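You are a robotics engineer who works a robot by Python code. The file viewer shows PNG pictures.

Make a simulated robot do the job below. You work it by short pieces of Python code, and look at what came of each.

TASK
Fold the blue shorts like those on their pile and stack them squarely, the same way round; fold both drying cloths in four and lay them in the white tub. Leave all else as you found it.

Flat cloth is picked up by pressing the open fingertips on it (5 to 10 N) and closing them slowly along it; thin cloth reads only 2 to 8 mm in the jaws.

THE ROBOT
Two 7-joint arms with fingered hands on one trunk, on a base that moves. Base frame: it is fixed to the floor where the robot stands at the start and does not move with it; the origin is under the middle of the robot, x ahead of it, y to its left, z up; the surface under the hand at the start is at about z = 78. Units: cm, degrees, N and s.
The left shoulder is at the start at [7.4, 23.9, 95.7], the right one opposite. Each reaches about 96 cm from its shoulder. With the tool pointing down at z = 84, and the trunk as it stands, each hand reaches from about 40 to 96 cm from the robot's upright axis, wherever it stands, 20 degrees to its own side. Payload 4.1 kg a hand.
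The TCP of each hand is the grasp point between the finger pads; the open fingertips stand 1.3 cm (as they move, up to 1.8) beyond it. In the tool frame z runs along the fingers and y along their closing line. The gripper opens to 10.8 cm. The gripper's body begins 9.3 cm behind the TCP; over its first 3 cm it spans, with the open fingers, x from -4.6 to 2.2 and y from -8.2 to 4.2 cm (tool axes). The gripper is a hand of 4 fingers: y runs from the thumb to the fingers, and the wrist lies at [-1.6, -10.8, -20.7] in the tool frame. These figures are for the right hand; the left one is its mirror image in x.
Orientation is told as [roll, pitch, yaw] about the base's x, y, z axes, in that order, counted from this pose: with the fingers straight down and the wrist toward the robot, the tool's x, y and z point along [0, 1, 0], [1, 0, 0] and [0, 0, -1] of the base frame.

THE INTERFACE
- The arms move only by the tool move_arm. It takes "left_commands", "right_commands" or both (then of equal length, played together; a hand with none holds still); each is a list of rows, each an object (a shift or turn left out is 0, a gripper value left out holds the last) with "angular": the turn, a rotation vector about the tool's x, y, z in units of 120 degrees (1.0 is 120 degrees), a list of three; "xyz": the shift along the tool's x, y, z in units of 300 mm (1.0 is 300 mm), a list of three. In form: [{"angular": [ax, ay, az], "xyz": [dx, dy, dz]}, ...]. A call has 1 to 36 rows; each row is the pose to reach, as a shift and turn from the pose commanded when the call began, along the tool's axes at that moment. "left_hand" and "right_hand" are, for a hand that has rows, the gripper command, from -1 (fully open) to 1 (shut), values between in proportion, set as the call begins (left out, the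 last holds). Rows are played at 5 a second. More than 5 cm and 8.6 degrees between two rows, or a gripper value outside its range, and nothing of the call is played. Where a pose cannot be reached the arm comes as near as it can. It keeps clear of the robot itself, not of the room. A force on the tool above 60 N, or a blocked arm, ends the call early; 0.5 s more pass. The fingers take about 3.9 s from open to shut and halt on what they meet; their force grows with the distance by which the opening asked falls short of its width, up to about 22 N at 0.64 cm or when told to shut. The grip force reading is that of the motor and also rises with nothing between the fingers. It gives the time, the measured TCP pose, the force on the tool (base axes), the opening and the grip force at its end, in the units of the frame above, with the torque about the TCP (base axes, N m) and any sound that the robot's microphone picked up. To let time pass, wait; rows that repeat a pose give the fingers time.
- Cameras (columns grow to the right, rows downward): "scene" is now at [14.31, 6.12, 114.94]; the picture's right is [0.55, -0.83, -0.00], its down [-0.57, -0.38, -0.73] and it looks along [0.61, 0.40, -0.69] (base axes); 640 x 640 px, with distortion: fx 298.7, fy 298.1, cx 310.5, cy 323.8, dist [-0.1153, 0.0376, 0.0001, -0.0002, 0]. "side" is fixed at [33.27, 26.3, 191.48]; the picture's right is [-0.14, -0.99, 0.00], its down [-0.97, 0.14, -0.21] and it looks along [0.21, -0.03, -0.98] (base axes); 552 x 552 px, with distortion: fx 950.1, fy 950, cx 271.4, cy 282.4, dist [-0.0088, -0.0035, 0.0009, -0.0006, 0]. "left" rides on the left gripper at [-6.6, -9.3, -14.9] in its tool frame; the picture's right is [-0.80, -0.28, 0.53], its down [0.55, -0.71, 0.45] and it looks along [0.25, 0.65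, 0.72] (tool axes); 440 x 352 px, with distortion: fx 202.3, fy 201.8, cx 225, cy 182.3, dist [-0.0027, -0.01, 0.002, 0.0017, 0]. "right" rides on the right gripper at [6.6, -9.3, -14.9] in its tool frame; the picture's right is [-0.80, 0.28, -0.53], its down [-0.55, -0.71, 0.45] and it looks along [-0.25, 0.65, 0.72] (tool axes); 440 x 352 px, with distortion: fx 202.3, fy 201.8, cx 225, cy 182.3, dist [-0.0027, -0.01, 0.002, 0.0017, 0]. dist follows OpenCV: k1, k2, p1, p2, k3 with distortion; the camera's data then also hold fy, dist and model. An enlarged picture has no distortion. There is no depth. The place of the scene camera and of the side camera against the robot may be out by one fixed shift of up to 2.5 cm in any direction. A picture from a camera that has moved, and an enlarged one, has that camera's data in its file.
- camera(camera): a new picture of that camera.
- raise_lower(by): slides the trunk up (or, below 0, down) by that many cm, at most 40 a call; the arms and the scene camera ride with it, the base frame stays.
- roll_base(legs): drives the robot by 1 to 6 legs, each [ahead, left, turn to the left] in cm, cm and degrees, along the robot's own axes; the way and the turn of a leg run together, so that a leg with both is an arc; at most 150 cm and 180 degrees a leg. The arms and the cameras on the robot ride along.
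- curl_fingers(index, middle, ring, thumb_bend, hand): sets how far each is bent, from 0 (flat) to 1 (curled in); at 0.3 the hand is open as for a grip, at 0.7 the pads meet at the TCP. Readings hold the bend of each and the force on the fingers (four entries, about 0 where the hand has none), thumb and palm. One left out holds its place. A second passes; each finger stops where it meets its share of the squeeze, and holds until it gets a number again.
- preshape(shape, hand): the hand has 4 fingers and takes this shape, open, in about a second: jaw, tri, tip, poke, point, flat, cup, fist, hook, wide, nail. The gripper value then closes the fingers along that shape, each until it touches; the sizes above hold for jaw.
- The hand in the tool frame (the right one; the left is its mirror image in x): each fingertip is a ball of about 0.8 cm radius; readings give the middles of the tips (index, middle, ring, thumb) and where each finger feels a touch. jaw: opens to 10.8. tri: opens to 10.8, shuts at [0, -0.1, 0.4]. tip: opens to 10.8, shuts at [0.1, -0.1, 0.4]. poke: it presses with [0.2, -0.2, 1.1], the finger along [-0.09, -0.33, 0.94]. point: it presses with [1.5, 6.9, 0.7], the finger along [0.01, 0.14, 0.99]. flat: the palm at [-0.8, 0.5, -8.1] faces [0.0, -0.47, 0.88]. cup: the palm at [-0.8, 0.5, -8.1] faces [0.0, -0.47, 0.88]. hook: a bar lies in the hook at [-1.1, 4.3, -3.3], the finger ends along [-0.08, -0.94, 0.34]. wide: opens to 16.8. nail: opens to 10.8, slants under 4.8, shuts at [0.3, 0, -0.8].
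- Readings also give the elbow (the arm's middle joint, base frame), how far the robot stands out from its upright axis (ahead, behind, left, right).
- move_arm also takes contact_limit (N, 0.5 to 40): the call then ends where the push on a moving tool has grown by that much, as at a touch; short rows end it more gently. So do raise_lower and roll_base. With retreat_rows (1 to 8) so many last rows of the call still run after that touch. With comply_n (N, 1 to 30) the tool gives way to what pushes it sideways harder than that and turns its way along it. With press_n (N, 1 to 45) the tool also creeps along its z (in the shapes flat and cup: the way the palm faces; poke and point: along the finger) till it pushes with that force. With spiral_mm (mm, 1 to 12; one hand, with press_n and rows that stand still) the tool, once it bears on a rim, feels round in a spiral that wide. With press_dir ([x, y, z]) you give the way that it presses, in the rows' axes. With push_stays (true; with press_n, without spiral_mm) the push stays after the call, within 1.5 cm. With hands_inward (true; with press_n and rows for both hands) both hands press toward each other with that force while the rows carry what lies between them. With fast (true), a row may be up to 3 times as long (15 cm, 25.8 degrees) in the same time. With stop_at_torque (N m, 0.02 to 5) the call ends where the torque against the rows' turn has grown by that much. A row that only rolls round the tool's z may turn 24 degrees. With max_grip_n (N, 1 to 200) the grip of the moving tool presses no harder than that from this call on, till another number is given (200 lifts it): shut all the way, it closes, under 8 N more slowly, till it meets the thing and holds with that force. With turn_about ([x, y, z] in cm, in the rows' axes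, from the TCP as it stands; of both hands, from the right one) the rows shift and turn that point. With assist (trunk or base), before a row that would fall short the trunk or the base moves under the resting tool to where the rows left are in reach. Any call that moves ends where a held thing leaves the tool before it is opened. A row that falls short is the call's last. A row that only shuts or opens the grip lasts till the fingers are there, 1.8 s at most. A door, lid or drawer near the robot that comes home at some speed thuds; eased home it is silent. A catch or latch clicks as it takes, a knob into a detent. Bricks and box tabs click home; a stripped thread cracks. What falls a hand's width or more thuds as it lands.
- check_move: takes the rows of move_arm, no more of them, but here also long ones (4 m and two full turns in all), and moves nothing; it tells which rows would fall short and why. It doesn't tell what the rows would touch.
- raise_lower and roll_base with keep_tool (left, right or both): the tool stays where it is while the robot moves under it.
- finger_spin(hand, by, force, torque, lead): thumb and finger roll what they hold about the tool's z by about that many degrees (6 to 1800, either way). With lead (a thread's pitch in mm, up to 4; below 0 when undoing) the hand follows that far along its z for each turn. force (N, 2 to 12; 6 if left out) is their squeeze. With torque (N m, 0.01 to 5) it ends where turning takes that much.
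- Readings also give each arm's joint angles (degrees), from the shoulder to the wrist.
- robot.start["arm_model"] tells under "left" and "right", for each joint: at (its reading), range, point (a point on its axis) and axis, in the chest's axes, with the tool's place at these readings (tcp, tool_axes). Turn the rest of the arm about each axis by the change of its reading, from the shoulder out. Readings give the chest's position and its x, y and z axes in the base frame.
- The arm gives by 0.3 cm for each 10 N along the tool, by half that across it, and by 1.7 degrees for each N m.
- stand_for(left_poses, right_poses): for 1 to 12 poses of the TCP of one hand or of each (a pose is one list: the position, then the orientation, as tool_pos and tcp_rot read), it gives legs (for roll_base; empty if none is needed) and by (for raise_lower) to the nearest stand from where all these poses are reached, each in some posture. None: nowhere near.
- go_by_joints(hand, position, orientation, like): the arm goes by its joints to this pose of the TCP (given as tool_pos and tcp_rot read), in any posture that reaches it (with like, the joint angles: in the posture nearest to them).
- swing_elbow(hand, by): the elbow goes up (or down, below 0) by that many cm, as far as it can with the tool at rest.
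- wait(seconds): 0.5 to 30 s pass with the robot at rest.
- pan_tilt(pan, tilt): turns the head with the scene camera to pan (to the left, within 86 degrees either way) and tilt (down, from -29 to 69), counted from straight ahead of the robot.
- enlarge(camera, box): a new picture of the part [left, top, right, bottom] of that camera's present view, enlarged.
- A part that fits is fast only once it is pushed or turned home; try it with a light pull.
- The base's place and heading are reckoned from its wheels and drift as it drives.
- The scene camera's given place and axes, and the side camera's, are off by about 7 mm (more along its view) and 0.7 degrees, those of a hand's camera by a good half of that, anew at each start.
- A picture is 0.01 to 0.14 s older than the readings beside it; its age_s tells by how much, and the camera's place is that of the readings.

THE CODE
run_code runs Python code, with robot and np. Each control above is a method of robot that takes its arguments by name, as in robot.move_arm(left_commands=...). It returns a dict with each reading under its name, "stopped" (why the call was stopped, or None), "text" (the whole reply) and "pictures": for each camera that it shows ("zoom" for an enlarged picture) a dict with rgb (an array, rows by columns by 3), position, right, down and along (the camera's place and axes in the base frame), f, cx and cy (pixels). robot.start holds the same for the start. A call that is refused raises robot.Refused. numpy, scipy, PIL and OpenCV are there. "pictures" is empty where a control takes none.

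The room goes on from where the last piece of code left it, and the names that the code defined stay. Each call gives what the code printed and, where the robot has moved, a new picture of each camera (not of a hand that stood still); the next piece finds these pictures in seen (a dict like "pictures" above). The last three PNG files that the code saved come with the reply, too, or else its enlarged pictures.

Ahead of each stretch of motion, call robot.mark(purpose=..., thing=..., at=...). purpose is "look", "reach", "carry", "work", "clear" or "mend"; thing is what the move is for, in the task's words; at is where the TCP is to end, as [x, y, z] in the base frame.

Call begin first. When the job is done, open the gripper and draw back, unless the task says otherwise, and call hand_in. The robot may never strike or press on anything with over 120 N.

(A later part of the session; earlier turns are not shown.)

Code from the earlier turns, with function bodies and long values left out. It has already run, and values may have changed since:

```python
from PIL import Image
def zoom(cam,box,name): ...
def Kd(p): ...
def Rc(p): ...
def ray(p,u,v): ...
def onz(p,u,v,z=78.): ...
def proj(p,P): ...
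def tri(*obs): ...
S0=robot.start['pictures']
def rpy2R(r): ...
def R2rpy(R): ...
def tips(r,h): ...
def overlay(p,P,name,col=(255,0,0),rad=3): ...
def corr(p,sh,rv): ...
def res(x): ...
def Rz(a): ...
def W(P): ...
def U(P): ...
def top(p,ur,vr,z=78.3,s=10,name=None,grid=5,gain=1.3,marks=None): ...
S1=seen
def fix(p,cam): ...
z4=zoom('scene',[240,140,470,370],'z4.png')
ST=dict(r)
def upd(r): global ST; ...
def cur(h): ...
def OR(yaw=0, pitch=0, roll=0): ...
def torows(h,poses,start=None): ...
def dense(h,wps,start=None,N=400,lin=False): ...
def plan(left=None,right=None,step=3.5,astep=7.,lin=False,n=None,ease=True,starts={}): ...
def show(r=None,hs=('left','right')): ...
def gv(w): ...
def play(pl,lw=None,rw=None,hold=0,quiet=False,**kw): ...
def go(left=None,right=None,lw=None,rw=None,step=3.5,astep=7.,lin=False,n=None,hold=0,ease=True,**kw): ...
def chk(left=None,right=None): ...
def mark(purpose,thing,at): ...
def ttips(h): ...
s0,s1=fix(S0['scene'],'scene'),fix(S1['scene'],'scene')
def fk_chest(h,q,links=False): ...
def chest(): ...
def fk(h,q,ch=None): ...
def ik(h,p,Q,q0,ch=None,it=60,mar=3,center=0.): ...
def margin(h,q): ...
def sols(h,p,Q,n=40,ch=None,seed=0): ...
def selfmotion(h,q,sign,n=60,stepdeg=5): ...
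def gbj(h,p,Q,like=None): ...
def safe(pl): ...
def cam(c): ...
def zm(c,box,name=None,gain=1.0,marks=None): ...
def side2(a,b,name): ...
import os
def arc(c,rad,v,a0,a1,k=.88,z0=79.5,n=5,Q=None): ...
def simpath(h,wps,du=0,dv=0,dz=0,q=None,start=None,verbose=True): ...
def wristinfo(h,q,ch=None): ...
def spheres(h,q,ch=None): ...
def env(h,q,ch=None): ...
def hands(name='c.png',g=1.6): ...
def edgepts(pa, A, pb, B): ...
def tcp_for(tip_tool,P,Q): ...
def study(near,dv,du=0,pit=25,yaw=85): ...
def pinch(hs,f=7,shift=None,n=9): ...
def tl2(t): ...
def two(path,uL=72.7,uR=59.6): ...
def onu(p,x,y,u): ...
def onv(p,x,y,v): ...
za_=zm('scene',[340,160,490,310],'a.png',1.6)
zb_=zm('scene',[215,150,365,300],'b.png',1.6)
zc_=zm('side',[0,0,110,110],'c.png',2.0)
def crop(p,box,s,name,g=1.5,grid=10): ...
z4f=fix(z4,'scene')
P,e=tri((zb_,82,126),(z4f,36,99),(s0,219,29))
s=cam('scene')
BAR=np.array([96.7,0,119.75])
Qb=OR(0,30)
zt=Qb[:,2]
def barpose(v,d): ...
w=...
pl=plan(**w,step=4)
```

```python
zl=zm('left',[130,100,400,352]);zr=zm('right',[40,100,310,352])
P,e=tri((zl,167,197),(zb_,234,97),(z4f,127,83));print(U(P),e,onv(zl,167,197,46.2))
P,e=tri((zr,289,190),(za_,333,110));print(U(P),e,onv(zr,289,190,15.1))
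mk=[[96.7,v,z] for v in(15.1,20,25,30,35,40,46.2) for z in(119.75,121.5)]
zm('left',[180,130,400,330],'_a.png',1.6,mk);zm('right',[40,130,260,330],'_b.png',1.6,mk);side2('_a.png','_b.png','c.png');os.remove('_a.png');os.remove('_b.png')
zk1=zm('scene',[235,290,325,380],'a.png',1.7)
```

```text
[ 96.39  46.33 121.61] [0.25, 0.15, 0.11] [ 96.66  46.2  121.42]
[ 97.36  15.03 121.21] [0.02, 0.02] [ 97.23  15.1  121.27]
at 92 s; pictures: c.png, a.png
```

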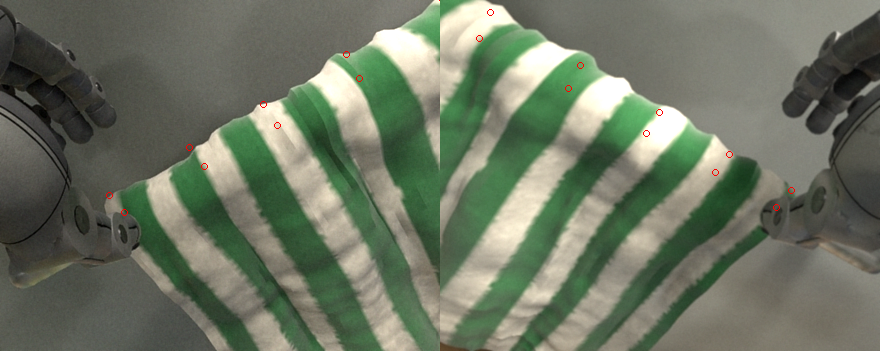

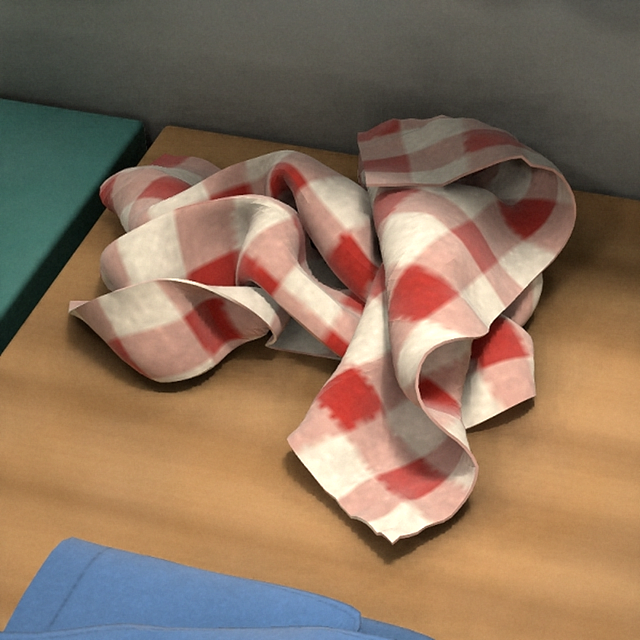

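```python
BAR=np.array([96.9,0,119.75])
r=go(left=[(barpose(43.4,0.1),Qb)],right=[(barpose(17.9,0.1),Qb)],step=1.5,contact_limit=8)
if not r['stopped']:
    r=play({h:[cur(h)]*9 for h in('left','right')},lw=0,rw=0,max_grip_n=4)
print(ttips('left'),ttips('right'))
hands(g=1.8)
```

```text
left pos [ 96.75  43.41 120.09] rpy [ -0.  -29.9   0.1] F [-1.86 -0.48  0.1 ] w 4.8 gf 0.0 [0.1, 0.0, 0.0, 0.0, 0.0, 0.1] elbow [ 51.65  66.48 123.3 ]
right pos [ 96.75  17.81 120.13] rpy [  0.1 -30.4  -0.1] F [-0.82  1.74  0.6 ] w 4.69 gf 0.1 [0.1, 0.0, 0.0, 0.0, 0.0, 0.0] elbow [ 60.14 -13.82 128.6 ]
NOTE ["left joints allow a turn about the tool's z of: [110.0, -140.0]", "right joints allow a turn about the tool's z of: [90.0, -110.0]"]
left pos [ 96.87  43.41 120.06] rpy [ -0.  -29.9  -0. ] F [ 2.82 -0.26  0.2 ] w 0.31 gf 4.0 [0.1, 0.0, 0.1, 0.1, 0.2, 0.1] elbow [ 51.65  66.48 123.4 ]
right pos [ 96.88  17.83 120.19] rpy [  0.1 -30.3  -0.1] F [3.15 2.43 2.  ] w 0.21 gf 4.4 [0.2, 0.0, 0.0, 0.0, 0.1, 0.0] elbow [ 60.14 -13.82 128.6 ]
NOTE ["left joints allow a turn about the tool's z of: [110.0, -140.0]", "right joints allow a turn about the tool's z of: [90.0, -110.0]"]
[[ 97.45  42.41 119.87]
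 [ 97.64  44.42 119.85]
 [ 97.38  46.1  120.09]
 [ 95.09  43.6  118.63]] [[ 97.55  18.76 119.99]
 [ 97.64  16.83 119.99]
 [ 97.5   15.   120.34]
 [ 95.05  17.58 118.61]]
at 99 s; pictures: scene, right, left, side, c.png
```

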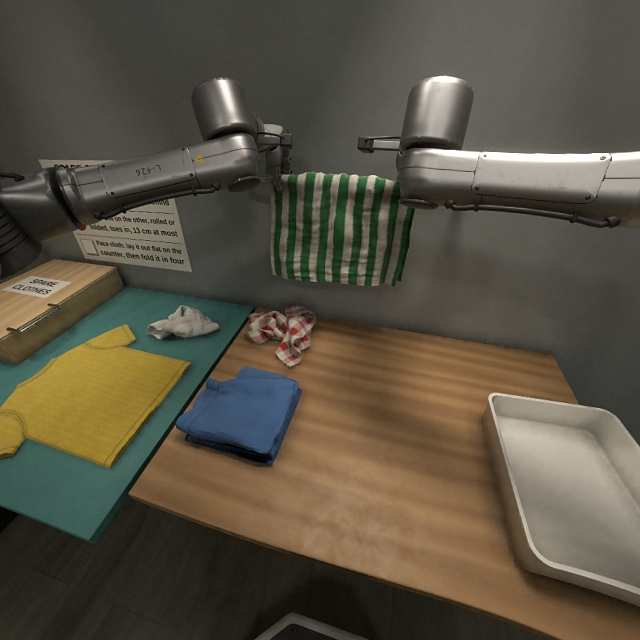

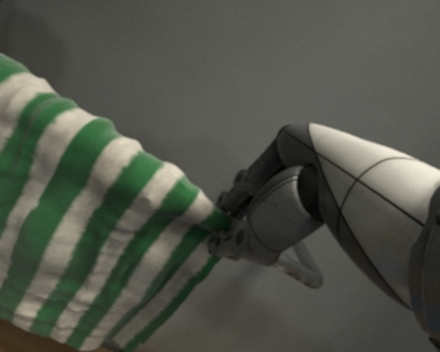

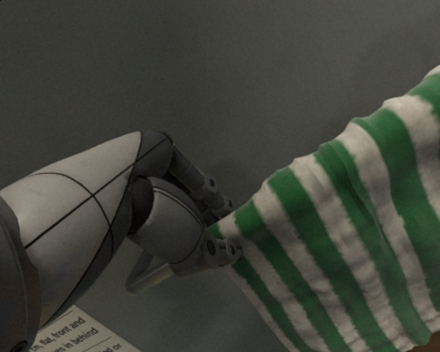

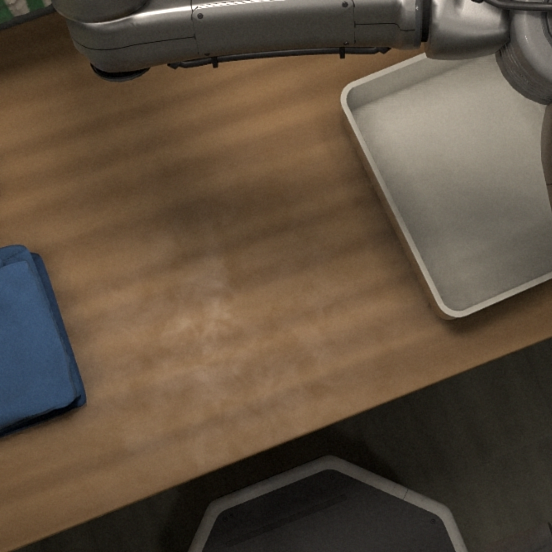

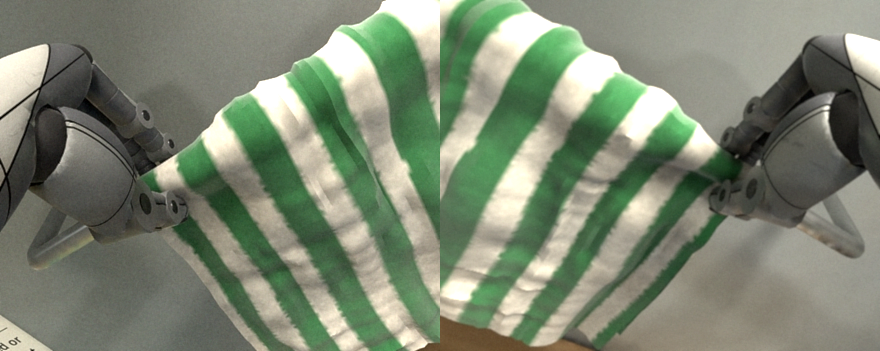

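```python
mark('carry','striped drying cloth',[60,28,81])
pl={h:[(cur(h)[0]-zt*d,Qb) for d in(.3,.6,.9,1.2,1.5,1.9,2.4,3,3.5,3.5)] for h in('left','right')}
r=play(pl,lw=0,rw=0,max_grip_n=5)
print(ttips('left'),ttips('right'))
hands(g=1.8)
```

```text
left pos [ 94.97  43.44 123.16] rpy [  0.1 -30.2  -0. ] F [-1.03 -1.3   0.1 ] w 0.07 gf 4.7 [0.1, 0.0, 0.0, 0.1, 0.0, 0.0] elbow [ 50.82  66.88 124.79]
right pos [ 94.97  17.83 123.22] rpy [ -0.1 -29.8   0. ] F [ 1.24 -0.4  -0.1 ] w 0.01 gf 4.6 [0.1, 0.0, 0.0, 0.1, 0.0, 0.0] elbow [ 59.36 -14.05 130.8 ]
NOTE ["left joints allow a turn about the tool's z of: [120.0, -140.0]", "right joints allow a turn about the tool's z of: [90.0, -110.0]"]
[[ 95.08  42.46 122.8 ]
 [ 95.36  44.45 122.93]
 [ 94.99  46.2  123.1 ]
 [ 93.73  43.41 122.08]] [[ 95.25  18.79 122.93]
 [ 95.3   16.88 122.98]
 [ 95.1   15.1  123.29]
 [ 93.86  17.77 122.25]]
at 102 s; pictures: scene, right, left, side, c.png
```

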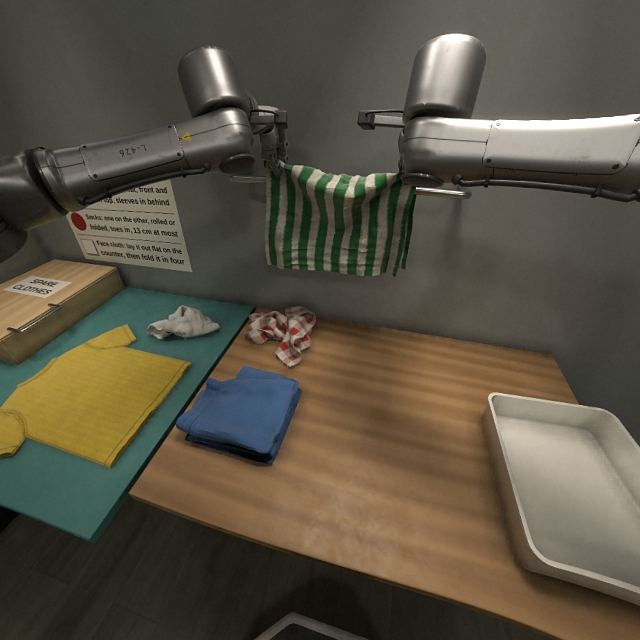

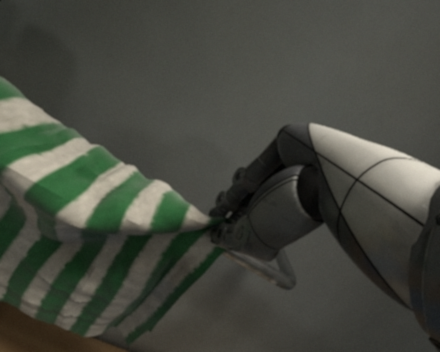

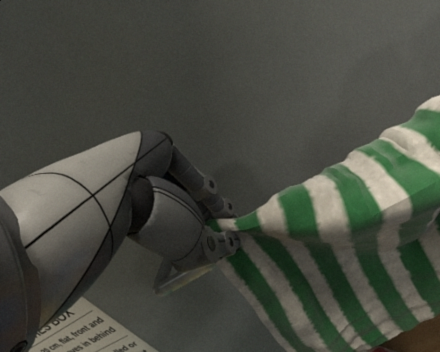

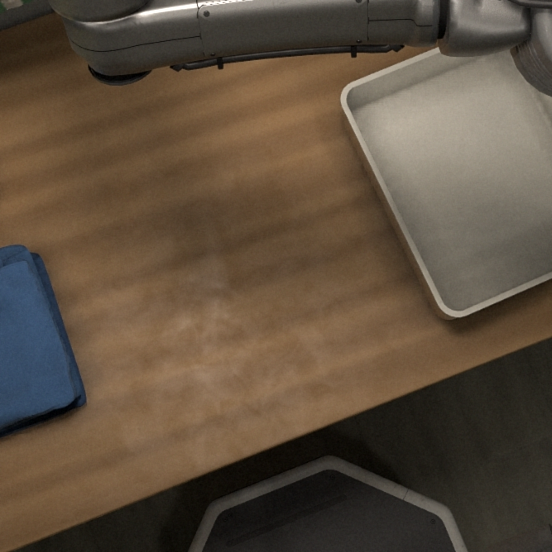

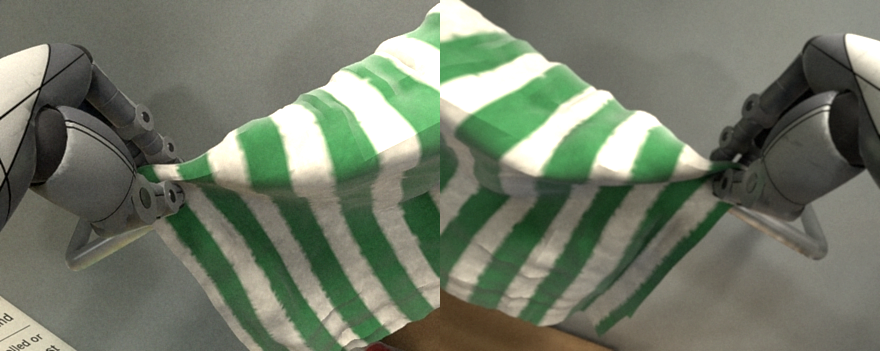

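```python
def both(path,vL,vR):
    return dict(left=[([u,vL+dv,z],OR(0,t)) for u,z,t,dv in path],right=[([u,vR+dv,z],OR(0,t)) for u,z,t,dv in path])
w=both([(93.5,130,30,0),(89,138,30,-2),(81,139,30,-7),(76,128,28,-13),(78,113,25,-16.7)],44.4,16.9)
for h in w: q=simpath(h,w[h]);print(env(h,q))
pl=plan(**w,step=3.2)
if safe(pl): r=play(pl,lw=0,rw=0,max_grip_n=200,hold=2)
hands(g=1.6)
```

```text
[ 94.  44. 130.] [ 87.  67. -56.  99.  50. -67.  58.] e 0.00 elbow [ 51.  66. 126.]
    [ 89.  43. 138.] [ 99.  68. -58.  99.  59. -74.  57.] e 0.00 elbow [ 50.  65. 132.]
    [ 81.  38. 139.] [106.  72. -61. 113.  62. -81.  68.] e 0.00 elbow [ 47.  66. 135.]
    [ 76.  31. 128.] [104.  70. -68. 132.  56. -86.  87.] e 0.00 elbow [ 49.  65. 134.]
    [ 78.  28. 113.] [ 88.  60. -75. 134.  36. -89.  96.] e 0.00 elbow [ 55.  63. 125.]
left du 0 dv 0 dz 0 worst 0.00 margin 8
umax 77 zmin 116
    [ 94.  17. 130.] [101.  36. -66.  88.  42. -81.  74.] e 0.00 elbow [ 60. -13. 129.]
    [ 89.  15. 138.] [110.  42. -66.  90.  51. -84.  72.] e 0.00 elbow [ 57. -15. 135.]
    [ 81.  10. 139.] [115.  55. -68. 109.  60. -87.  79.] e 0.00 elbow [ 53. -22. 139.]
    [ 76.   4. 128.] [106.  68. -70. 131.  56. -87.  89.] e 0.00 elbow [ 49. -30. 134.]
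    [ 78.   0. 113.] [ 83.  69. -70. 136.  36. -83.  91.] e 0.00 elbow [ 50. -34. 123.]
right du 0 dv 0 dz 0 worst 0.00 margin 7
umax 77 zmin 116
left pos [ 77.91  27.72 113.02] rpy [ -0.2 -24.9  -0. ] F [-0.55 -0.59  0.7 ] w 0.0 gf 22.0 [0.0, 0.0, 0.0, 0.1, 0.0, 0.0] elbow [ 54.23  63.08 124.41]
right pos [ 78.08   0.2  112.87] rpy [  0.  -25.3   0.2] F [-0.63 -0.47 -0.3 ] w 0.0 gf 22.2 [0.0, 0.1, 0.1, 0.0, 0.1, 0.0] elbow [ 49.   -34.08 126.6 ]
NOTE ["left joints allow a turn about the tool's z of: [260.0, -70.0]", "right joints allow a turn about the tool's z of: [80.0, -260.0]"]
at 109 s; pictures: scene, right, left, side, c.png
```

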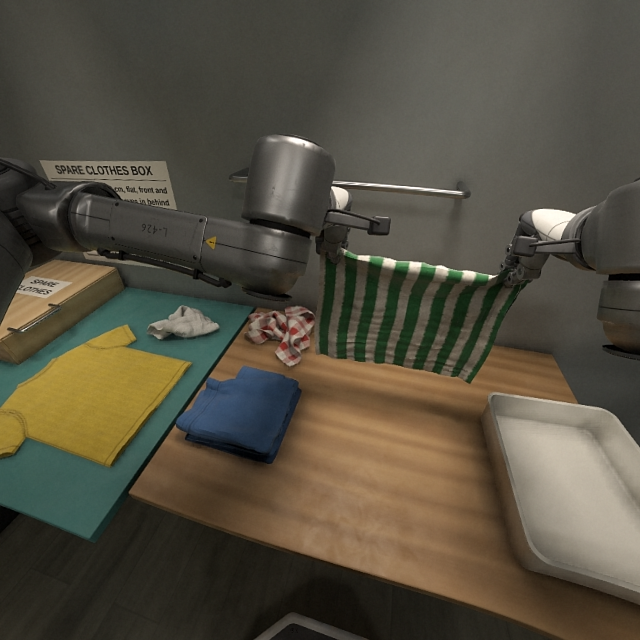

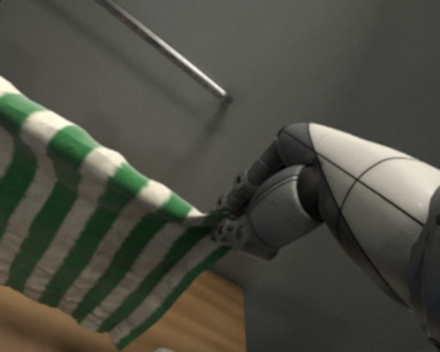

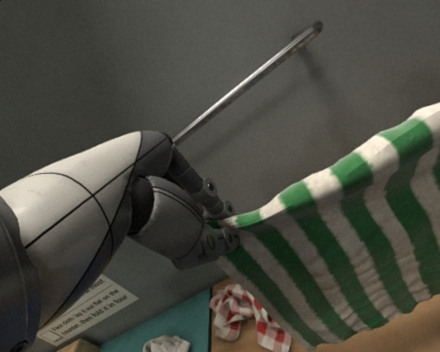

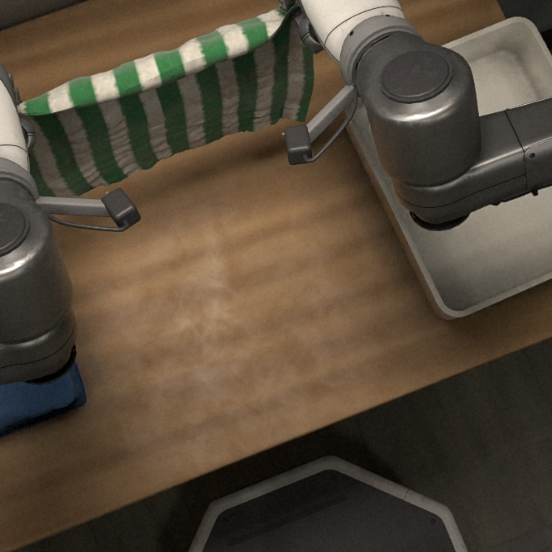

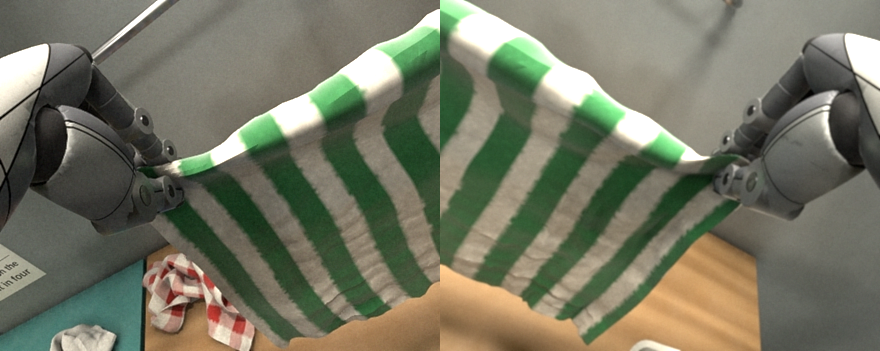

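```python
def clear_tub(h,q,ch=None):
    # lowest arm sphere over the tub's footprint, elbow taken 9.5 cm fat
    S=spheres(h,q,ch)+[(fk(h,q,ch)[2][3],9.5)]
    z=[c[2]-r for c,r in S if 49-r<c[0]<81+r and -34-r<c[1]<-6+r]
    return round(min(z),1) if z else None
w=both([(87,107,25,0),(88,103,25,0),(83,98.5,25,0),(76,92.5,25,0),(69,86,22,0),(63.5,81.5,18,0)],27.9,0.0)
for h in w:
    q=simpath(h,w[h]);print(env(h,q),clear_tub(h,q))
pl=plan(**w,step=2.5);print(safe(pl),len(pl['left']))
```

```text
[ 87.  28. 107.] [ 74.  52. -67. 118.  26. -82.  84.] e 0.00 elbow [ 57.  61. 115.]
    [ 88.  28. 103.] [ 65.  46. -61. 114.  19. -82.  78.] e 0.00 elbow [ 56.  60. 109.]
    [83. 28. 99.] [ 54.  42. -56. 121.  10. -88.  75.] e 0.00 elbow [ 54.  60. 102.]
    [76. 28. 93.] [ 35.  32. -49. 128.  -7. -92.  64.] e 0.00 elbow [47. 56. 90.]
    [69. 28. 86.] [ 14.  16. -42. 131. -22. -89.  45.] e 0.00 elbow [34. 49. 80.]
    [64. 28. 82.] [  3.  12. -43. 133. -27. -85.  40.] e 0.00 elbow [26. 47. 78.]
left du 0 dv 0 dz 0 worst 0.00 margin 10
umax 63 zmin 71 None
    [ 87.   0. 107.] [ 70.  58. -64. 119.  27. -77.  81.] e 0.00 elbow [ 53. -32. 115.]
    [ 88.   0. 103.] [ 61.  53. -58. 116.  21. -77.  76.] e 0.00 elbow [ 53. -30. 109.]
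    [83.  0. 99.] [ 50.  50. -53. 123.  12. -82.  74.] e 0.00 elbow [ 51. -31. 103.]
    [76.  0. 93.] [ 33.  43. -48. 131.  -2. -87.  67.] e 0.00 elbow [ 44. -29.  93.]
    [69.  0. 86.] [ 14.  30. -41. 135. -14. -86.  52.] e 0.00 elbow [ 34. -24.  83.]
    [64.  0. 82.] [  2.  23. -40. 137. -20. -83.  44.] e 0.00 elbow [ 26. -20.  80.]
right du 0 dv 0 dz 0 worst 0.00 margin 7
umax 63 zmin 73 93.6
True 21
at 109 s; pictures: scene, side
```

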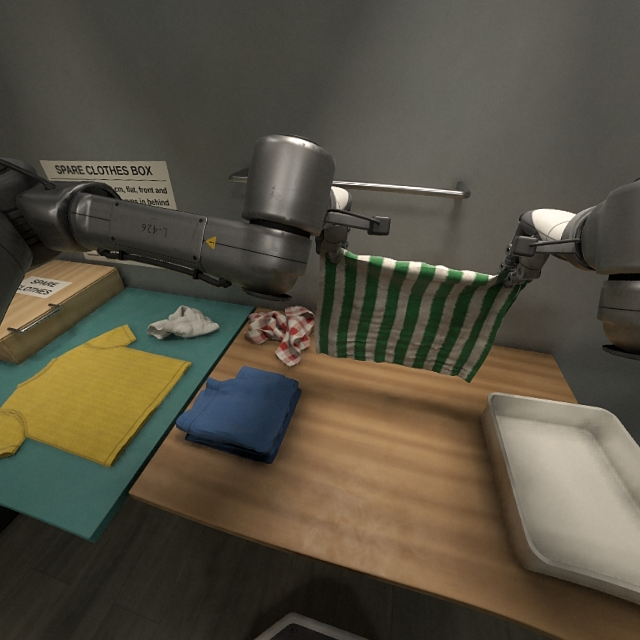

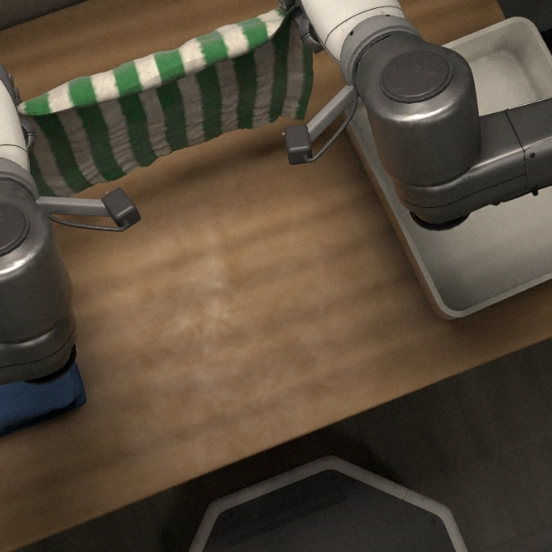

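```python
def both2(path,vL,vR):
    return dict(left=[([u,vL,z],OR(-y,t)) for u,z,t,y in path],right=[([u,vR,z],OR(y,t)) for u,z,t,y in path])
for dz,y in((12,0),(12,15),(0,20)):
    w=both2([(87,107,25,0),(88,103,25,y/3),(83,98.5,25,y/2),(76,92.5,22,y),(69,86,18,y),(62,81.5,12,y)],27.9,0.0)
    for h in w:
        c,C=chest();ch=(c+np.array([0,0,dz]),C)
        q=simpath(h,w[h],dz=dz);print(env(h,q,ch),clear_tub(h,q,ch))
```

```text
[ 87.  28. 107.] [ 53.  41. -58. 112.   7. -80.  76.] e 0.00 elbow [ 54.  59. 113.]
    [ 88.  28. 103.] [ 43.  31. -48. 106.  -1. -77.  65.] e 0.00 elbow [ 51.  55. 105.]
    [83. 28. 99.] [ 32.  26. -44. 111. -10. -77.  58.] e 0.00 elbow [45. 53. 99.]
    [76. 28. 93.] [ 18.  21. -42. 115. -18. -76.  54.] e 0.00 elbow [37. 51. 94.]
    [69. 28. 86.] [  7.  19. -44. 117. -25. -72.  53.] e 0.00 elbow [29. 51. 91.]
    [62. 28. 82.] [ -2.  19. -47. 120. -27. -73.  53.] e 0.00 elbow [23. 51. 91.]
left du 0 dv 0 dz 12 worst 0.00 margin 11
umax 63 zmin 84 None
    [ 87.   0. 107.] [ 50.  49. -56. 115.  10. -75.  75.] e 0.00 elbow [ 51. -30. 114.]
    [ 88.   0. 103.] [ 41.  39. -47. 109.   3. -72.  65.] e 0.00 elbow [ 49. -26. 107.]
    [83.  0. 99.] [ 29.  33. -41. 113.  -6. -73.  59.] e 0.00 elbow [ 43. -25. 100.]
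    [76.  0. 93.] [ 16.  28. -40. 119. -13. -72.  54.] e 0.00 elbow [ 36. -23.  95.]
    [69.  0. 86.] [  5.  26. -41. 120. -19. -69.  53.] e 0.00 elbow [ 28. -22.  92.]
    [62.  0. 82.] [ -4.  26. -44. 123. -21. -69.  53.] e 0.00 elbow [ 22. -22.  92.]
right du 0 dv 0 dz 12 worst 0.00 margin 9
umax 63 zmin 86 95.3
    [ 87.  28. 107.] [ 53.  41. -58. 112.   7. -80.  76.] e 0.00 elbow [ 54.  59. 113.]
    [ 88.  28. 103.] [ 43.  34. -49. 107.   3. -72.  63.] e 0.00 elbow [ 51.  57. 106.]
    [83. 28. 99.] [ 33.  31. -46. 112.  -4. -70.  58.] e 0.00 elbow [ 45.  57. 101.]
    [76. 28. 93.] [ 22.  33. -46. 118.  -5. -64.  52.] e 0.00 elbow [39. 59. 98.]
    [69. 28. 86.] [ 11.  31. -49. 120. -12. -62.  51.] e 0.00 elbow [32. 58. 95.]
    [62. 28. 82.] [  3.  31. -52. 123. -15. -65.  51.] e 0.00 elbow [26. 58. 94.]
left du 0 dv 0 dz 12 worst 0.00 margin 11
umax 63 zmin 87 None
    [ 87.   0. 107.] [ 50.  49. -56. 115.  10. -75.  75.] e 0.00 elbow [ 51. -30. 114.]
    [ 88.   0. 103.] [ 41.  42. -47. 110.   6. -67.  63.] e 0.00 elbow [ 49. -28. 108.]
    [83.  0. 99.] [ 30.  39. -43. 115.   0. -65.  58.] e 0.00 elbow [ 43. -28. 102.]
    [76.  0. 93.] [ 19.  41. -44. 120.  -1. -58.  53.] e 0.00 elbow [ 37. -30. 100.]
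    [69.  0. 86.] [  9.  40. -46. 122.  -8. -57.  53.] e 0.00 elbow [ 30. -30.  97.]
    [62.  0. 82.] [  2.  40. -50. 125. -11. -59.  53.] e 0.00 elbow [ 25. -30.  97.]
right du 0 dv 0 dz 12 worst 0.00 margin 9
umax 63 zmin 87 86.8
    [ 87.  28. 107.] [ 74.  52. -67. 118.  26. -82.  84.] e 0.00 elbow [ 57.  61. 115.]
    [ 88.  28. 103.] [ 63.  48. -59. 115.  21. -75.  74.] e 0.00 elbow [ 55.  61. 109.]
    [83. 28. 99.] [ 52.  47. -55. 122.  14. -76.  70.] e 0.00 elbow [ 52.  62. 103.]
    [76. 28. 93.] [ 40.  49. -54. 130.  12. -70.  63.] e 0.00 elbow [47. 65. 98.]
    [69. 28. 86.] [ 29.  46. -55. 136.   3. -74.  61.] e 0.00 elbow [41. 65. 92.]
    [62. 28. 82.] [ 19.  42. -57. 140.  -1. -80.  57.] e 0.00 elbow [36. 64. 88.]
left du 0 dv 0 dz 0 worst 0.00 margin 4
umax 63 zmin 82 None
    [ 87.   0. 107.] [ 70.  58. -64. 119.  27. -77.  81.] e 0.00 elbow [ 53. -32. 115.]
    [ 88.   0. 103.] [ 60.  55. -56. 116.  23. -70.  71.] e 0.00 elbow [ 52. -32. 109.]
    [83.  0. 99.] [ 49.  55. -52. 124.  17. -70.  68.] e 0.00 elbow [ 49. -33. 104.]
    [76.  0. 93.] [ 37.  58. -50. 131.  15. -62.  62.] e 0.00 elbow [ 43. -36. 101.]
    [69.  0. 86.] [ 26.  57. -53. 137.   7. -65.  62.] e 0.00 elbow [ 38. -36.  96.]
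    [62.  0. 82.] [ 18.  56. -56. 142.   2. -70.  61.] e 0.00 elbow [ 34. -37.  94.]
right du 0 dv 0 dz 0 worst 0.00 margin 2
umax 63 zmin 87 86.8
at 109 s; pictures: none, as the robot has not moved
```

```python
r=upd(robot.raise_lower(by=12,keep_tool='both'));show(r)
mark('carry','striped drying cloth',[61,27.9,81])
w=both2([(87,107,25,0),(88,102.5,25,3),(83,98,25,7),(76,92.5,22,12)],27.9,0.0)
pl=plan(**w,step=2.5)
if safe(pl): r=play(pl)
for h in w: print(env(h,ST[h+'_joint angles']),clear_tub(h,ST[h+'_joint angles']))
```

```text
left pos [ 77.95  27.71 112.96] rpy [ -0.1 -24.9   0.1] F [ 0.19 -0.05 -0.5 ] w 0.0 gf 21.8 [0.0, 0.0, 0.1, 0.0, 0.1, 0.0] elbow [ 55.05  63.09 128.7 ]
right pos [ 78.12   0.2  112.8 ] rpy [ -0.1 -25.3   0.3] F [0.39 2.07 1.3 ] w 0.0 gf 22.0 [0.1, 0.0, 0.0, 0.0, 0.0, 0.0] elbow [ 50.55 -34.04 131.2 ]
left pos [75.95 27.92 92.56] rpy [  0.2 -21.9 -12. ] F [-0.46 -3.18 -0.1 ] w 0.0 gf 21.4 [0.1, 0.1, 0.0, 0.0, 0.0, 0.0] elbow [ 51.15  64.85 116.7 ]
right pos [75.93  0.09 92.58] rpy [  0.2 -22.1  11.7] F [ 0.2   2.11 -0.8 ] w 0.0 gf 21.6 [0.0, 0.1, 0.0, 0.1, 0.0, 0.1] elbow [ 47.84 -35.05 119.2 ]
NOTE ["left joints allow a turn about the tool's z of: [350.0, -70.0]", "right joints allow a turn about the tool's z of: [90.0, -340.0]"]
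umax 75 zmin 97 None
umax 75 zmin 97 97.2
at 115 s; pictures: scene, right, left, side
```

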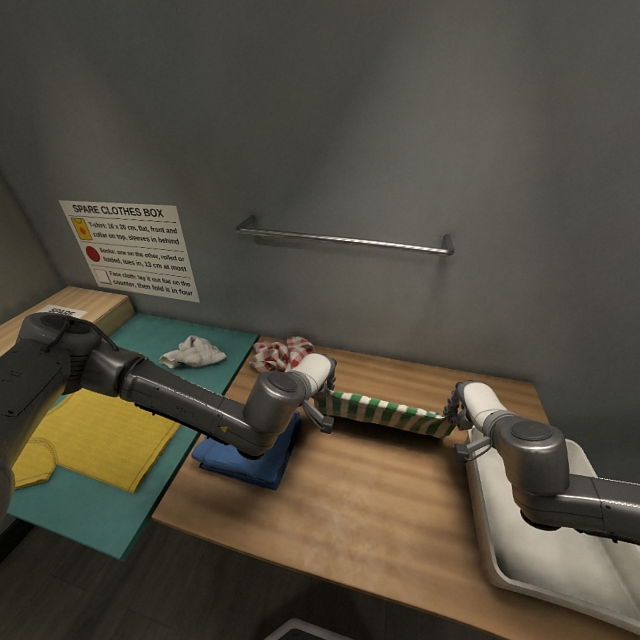

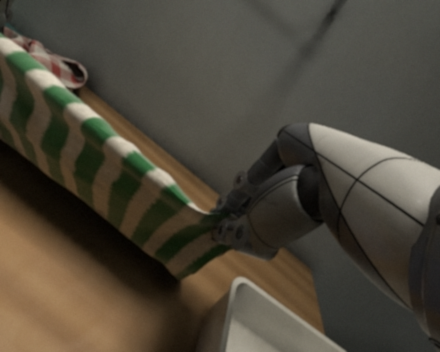

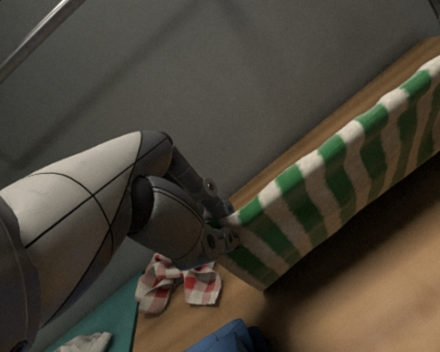

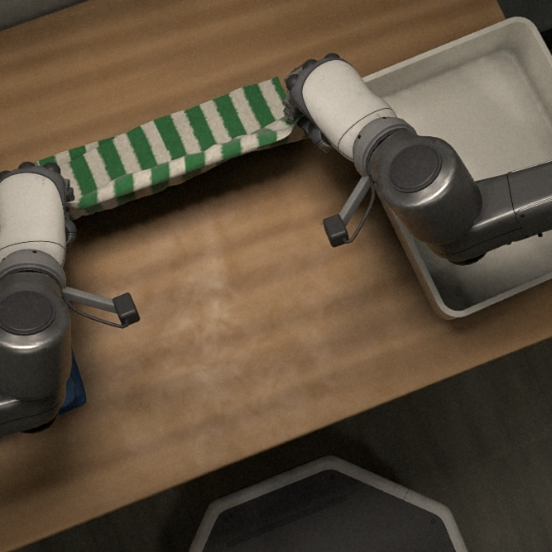

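```python
w=both2([(69,87,22,12),(62.5,82.8,22,12),(58.5,80.6,22,12)],28.0,-0.1)
pl=plan(**w,step=2.0)
if safe(pl): r=play(pl)
for h in w: print(ST[h+'_joint angles'],env(h,ST[h+'_joint angles']),clear_tub(h,ST[h+'_joint angles']))
top(cam('side'),(48,95),(-10,38),s=16,name='d.png')
```

```text
left pos [58.43 28.08 80.57] rpy [  0.  -22.  -12.2] F [ 0.45 -3.71  0.3 ] w 0.0 gf 22.0 [0.0, 0.0, 0.0, 0.0, 0.1, 0.0] elbow [ 42.81  65.21 105.9 ]
right pos [58.39 -0.04 80.68] rpy [  0.2 -22.1  11.7] F [-0.14  4.15 -0.3 ] w 0.0 gf 22.2 [0.0, 0.0, 0.0, 0.0, 0.0, 0.0] elbow [ 39.73 -35.86 109.2 ]
NOTE ["left joints allow a turn about the tool's z of: [250.0, -110.0]", "right joints allow a turn about the tool's z of: [120.0, -330.0]"]
[35.7, 47.8, -103.5, 121.1, -36.5, -77.7, 109.2] umax 58 zmin 85 None
[33.4, 57.0, -102.1, 121.8, -40.8, -70.3, 112.8] umax 58 zmin 85 85.3
at 118 s; pictures: scene, right, left, side, d.png
```

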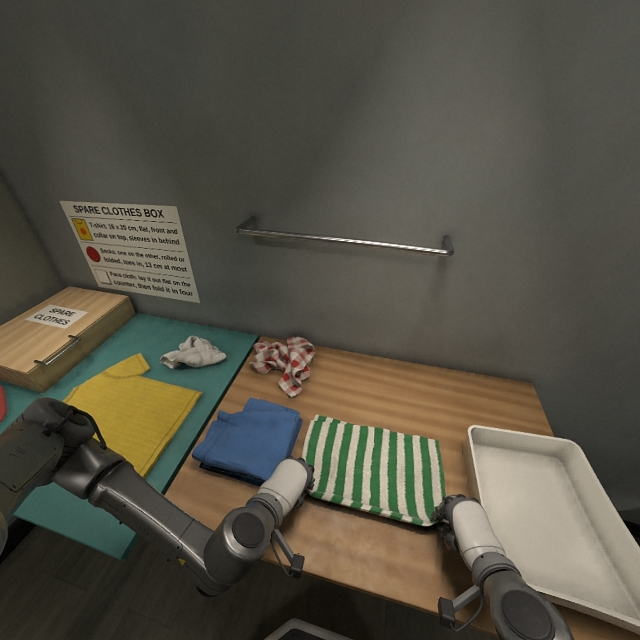

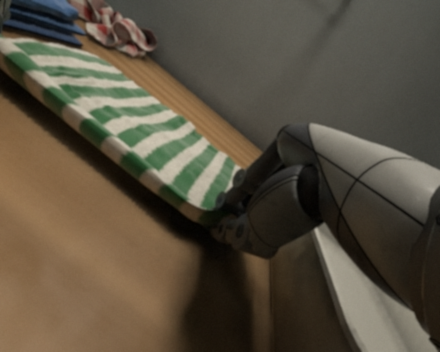

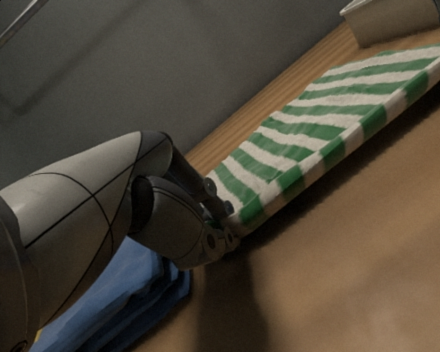

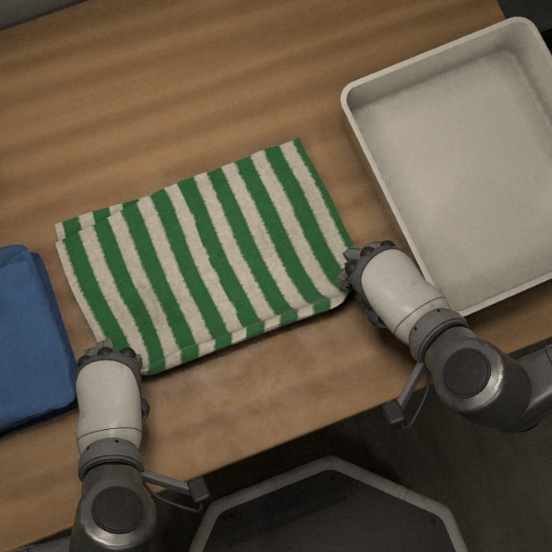

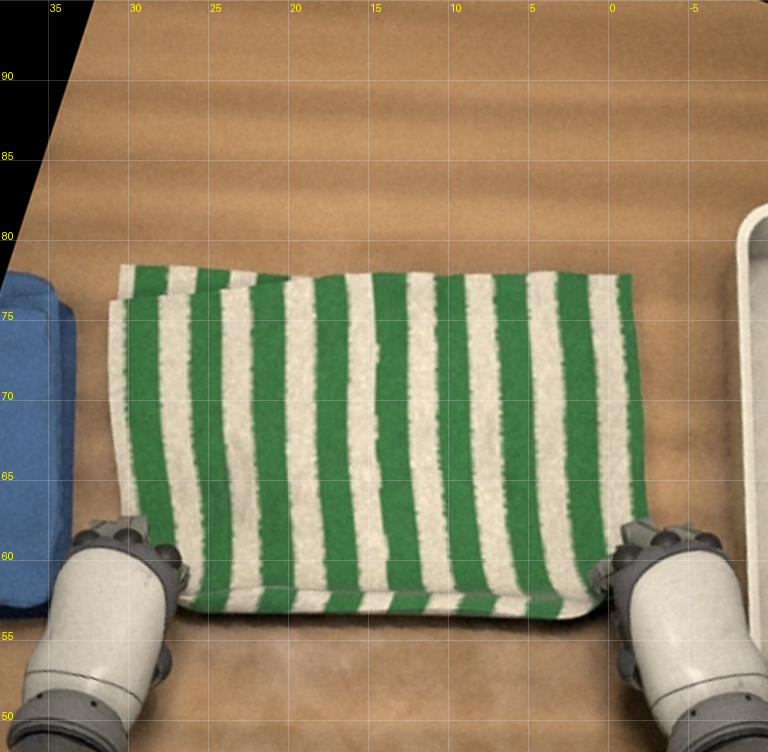

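```python
mark('clear','striped drying cloth',[60,30,94])
w=both2([(58,80.9,22,12)],27.9,0.0);r=play(plan(**w,n=4,ease=False),lw=3,rw=3,quiet=True)
pl=plan(left=[([55,27.9,81.6],OR(-12,18)),([55.5,28,87],OR(-20,10)),([63,30,96],OR(-55,2))],right=[([55,0,81.6],OR(12,18)),([55,0,87],OR(20,10)),([56,0,96],OR(55,2))],step=3)
if safe(pl): r=play(pl)
top(cam('side'),(48,95),(-10,38),s=16,name='d.png')
top(cam('scene'),(44,95),(-38,38),s=12,name='a.png')
```

```text
NOTE ["left joints allow a turn about the tool's z of: [250.0, -110.0]", "right joints allow a turn about the tool's z of: [120.0, -330.0]"]
left pos [62.96 30.03 95.95] rpy [ -0.1  -2.1 -54.8] F [-0.14 -0.58 -0.1 ] w 2.9 gf 0.1 [0.1, 0.1, 0.0, 0.1, 0.0, 0.0] elbow [ 48.8   69.63 131.6 ]
right pos [55.94 -0.01 96.01] rpy [-0.2 -2.  55.1] F [ 0.25 -0.26 -1.6 ] w 2.93 gf 0.0 [0.0, 0.1, 0.0, 0.0, 0.0, 0.0] elbow [ 43.79 -39.1  133.1 ]
NOTE ["left joints allow a turn about the tool's z of: [40.0, -110.0]", "right joints allow a turn about the tool's z of: [10.0, -40.0]"]
at 123 s; pictures: scene, right, left, side, d.png, a.png
```

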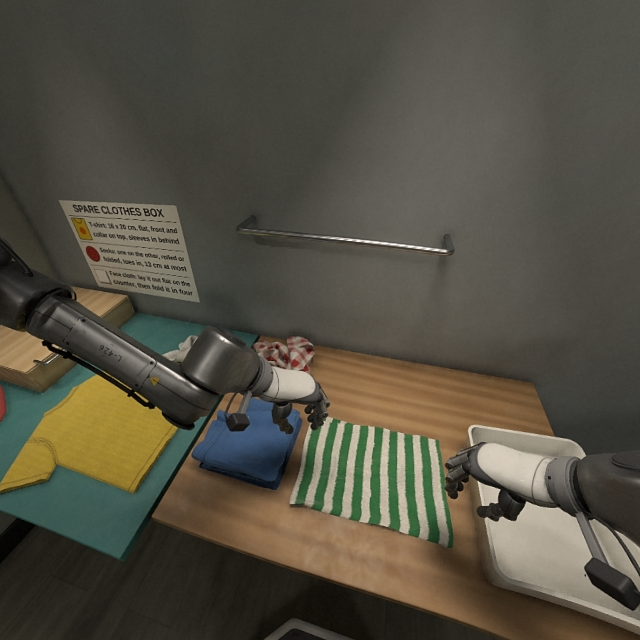

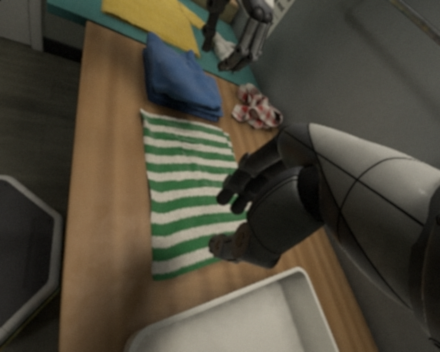

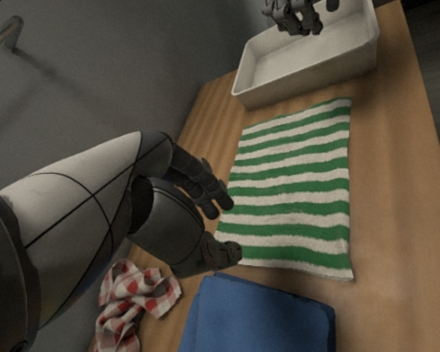

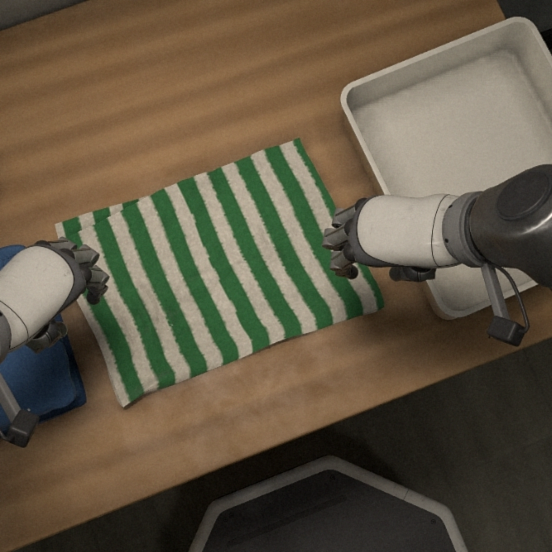

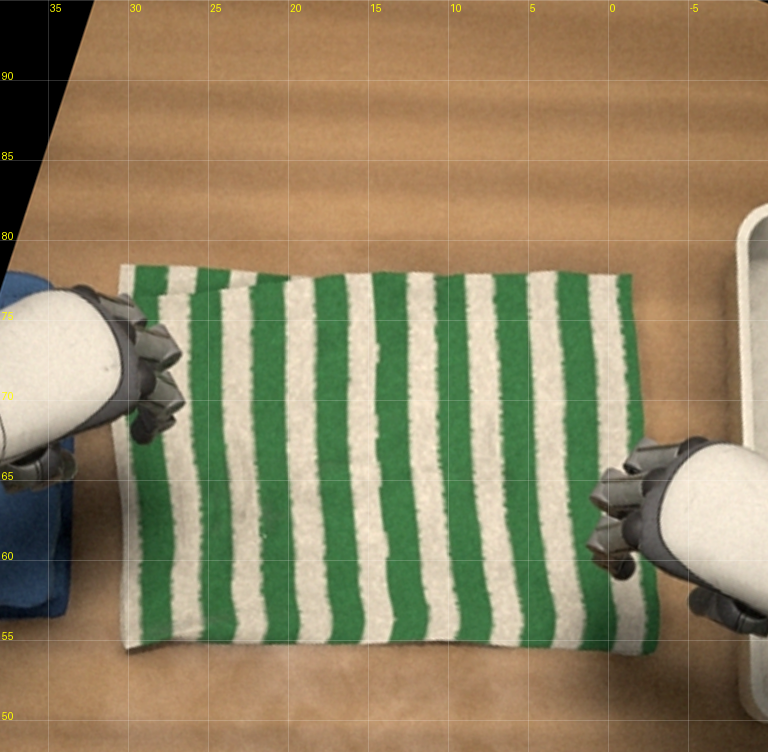

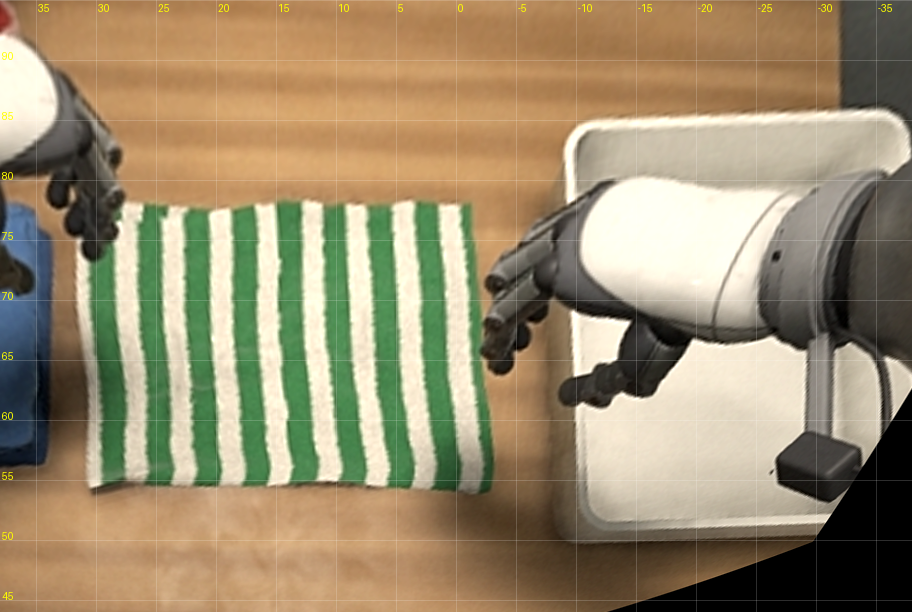

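```python
s=cam('scene');d_=cam('side')
print('rim side',[U(onz(d_,*p,84.4)) for p in[(341,97),(352,82),(510,17),(440,316),(455,320),(552,283)]])
print('floor side',[U(onz(d_,*p,78.3)) for p in[(362,112),(510,52)]])
print(ST['left_joint angles'],ST['right_joint angles'])
QLc,QRc=OR(-84,2),OR(86,2)
w=dict(left=[([72,19,88],OR(-78,2)),([74.1,14.6,82],QLc),([74.1,14.6,79.5],QLc),([73,14.6,95.5],QLc)],right=[([57,11,88],OR(80,2)),([57.3,13.8,82],QRc),([57.3,13.8,79.5],QRc),([56.2,13.8,95.5],QRc)])
for h,u in(('left',72.7),('right',55.9)):
    q=simpath(h,w[h]);Q=QLc if h=='left' else QRc
    c,C=chest();ch=(c+np.array([0,-17,0]),C)
    q=simpath(h,[([u,-12,92],Q),([u,-24.5,81.5],Q)],dv=-17,q=q,start=(np.array([u,-3,95.5]),Q));print(env(h,q,ch),clear_tub(h,q,ch))
chk(**w)
```

```text
rim side [array([78.62, -6.99, 84.4 ]), array([79.91, -8.95, 84.4 ]), array([ 80.7 , -30.07,  84.4 ]), array([50.04, -7.23, 84.4 ]), array([49.  , -8.62, 84.4 ]), array([ 48.84, -20.62,  84.4 ])]
floor side [array([ 78.09, -10.08,  78.3 ]), array([ 78.69, -30.77,  78.3 ])]
[78.2, 70.0, -111.5, 136.0, 19.1, -30.6, 66.4] [77.9, 78.6, -121.2, 144.3, 3.4, -30.5, 72.2]
    [72. 19. 88.] [ 59.  45. -78. 110.  66. -40.   1.] e 0.00 elbow [ 54.  60. 116.]
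    [74. 15. 82.] [ 49.  30. -65.  93.  71. -50. -22.] e 0.00 elbow [ 53.  53. 107.]
    [74. 15. 80.] [ 46.  27. -62.  89.  69. -51. -26.] e 0.00 elbow [ 52.  52. 105.]
    [73. 15. 96.] [ 56.  36. -59. 107.  74. -59. -11.] e 0.00 elbow [ 56.  56. 113.]
left du 0 dv 0 dz 0 worst 0.00 margin 8
    [ 73. -12.  92.] [ 61.  25. -67.  98.  68. -54.  -5.] e 0.00 elbow [ 58.  31. 112.]
    [ 73. -24.  82.] [ 60.   2. -72.  67.  65. -45. -14.] e 0.00 elbow [ 56.  16. 108.]
left du 0 dv -17 dz 0 worst 0.00 margin 25
umax 79 zmin 87 87.2
    [57. 11. 88.] [ 52.  57. -88. 134.  40. -40.  22.] e 0.00 elbow [ 49. -33. 116.]
    [57. 14. 82.] [ 38.  45. -74. 124.  49. -48.  -3.] e 0.00 elbow [ 46. -30. 106.]
    [57. 14. 80.] [ 32.  41. -68. 121.  50. -51. -10.] e 0.00 elbow [ 43. -28. 103.]
    [56. 14. 96.] [ 45.  49. -63. 139.  59. -60.   6.] e 0.00 elbow [ 49. -31. 112.]
right du 0 dv 0 dz 0 worst 1.09 margin 1
    [ 56. -12.  92.] [ 40.  63. -64. 140.  64. -50.  -6.] e 0.00 elbow [ 43. -54. 115.]
    [ 56. -24.  82.] [ 24.  71. -58. 126.  80. -41. -39.] e 0.00 elbow [ 34. -59. 115.]
right du 0 dv -17 dz 0 worst 0.00 margin 4
umax 62 zmin 87 87.2
every row is in reach
left fingertips at the last pose, as now bent (base frame): [[67.6, 28.8, 95.2], [69.4, 29.4, 95.2], [71.1, 29.9, 95.5], [66.9, 33.6, 95.1]]
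right fingertips at the last pose, as now bent (base frame): [[50.2, 28.6, 95.2], [52.1, 29.0, 95.2], [53.7, 29.4, 95.6], [51.9, 24.3, 95.1]]
at 123 s; pictures: scene, side
```

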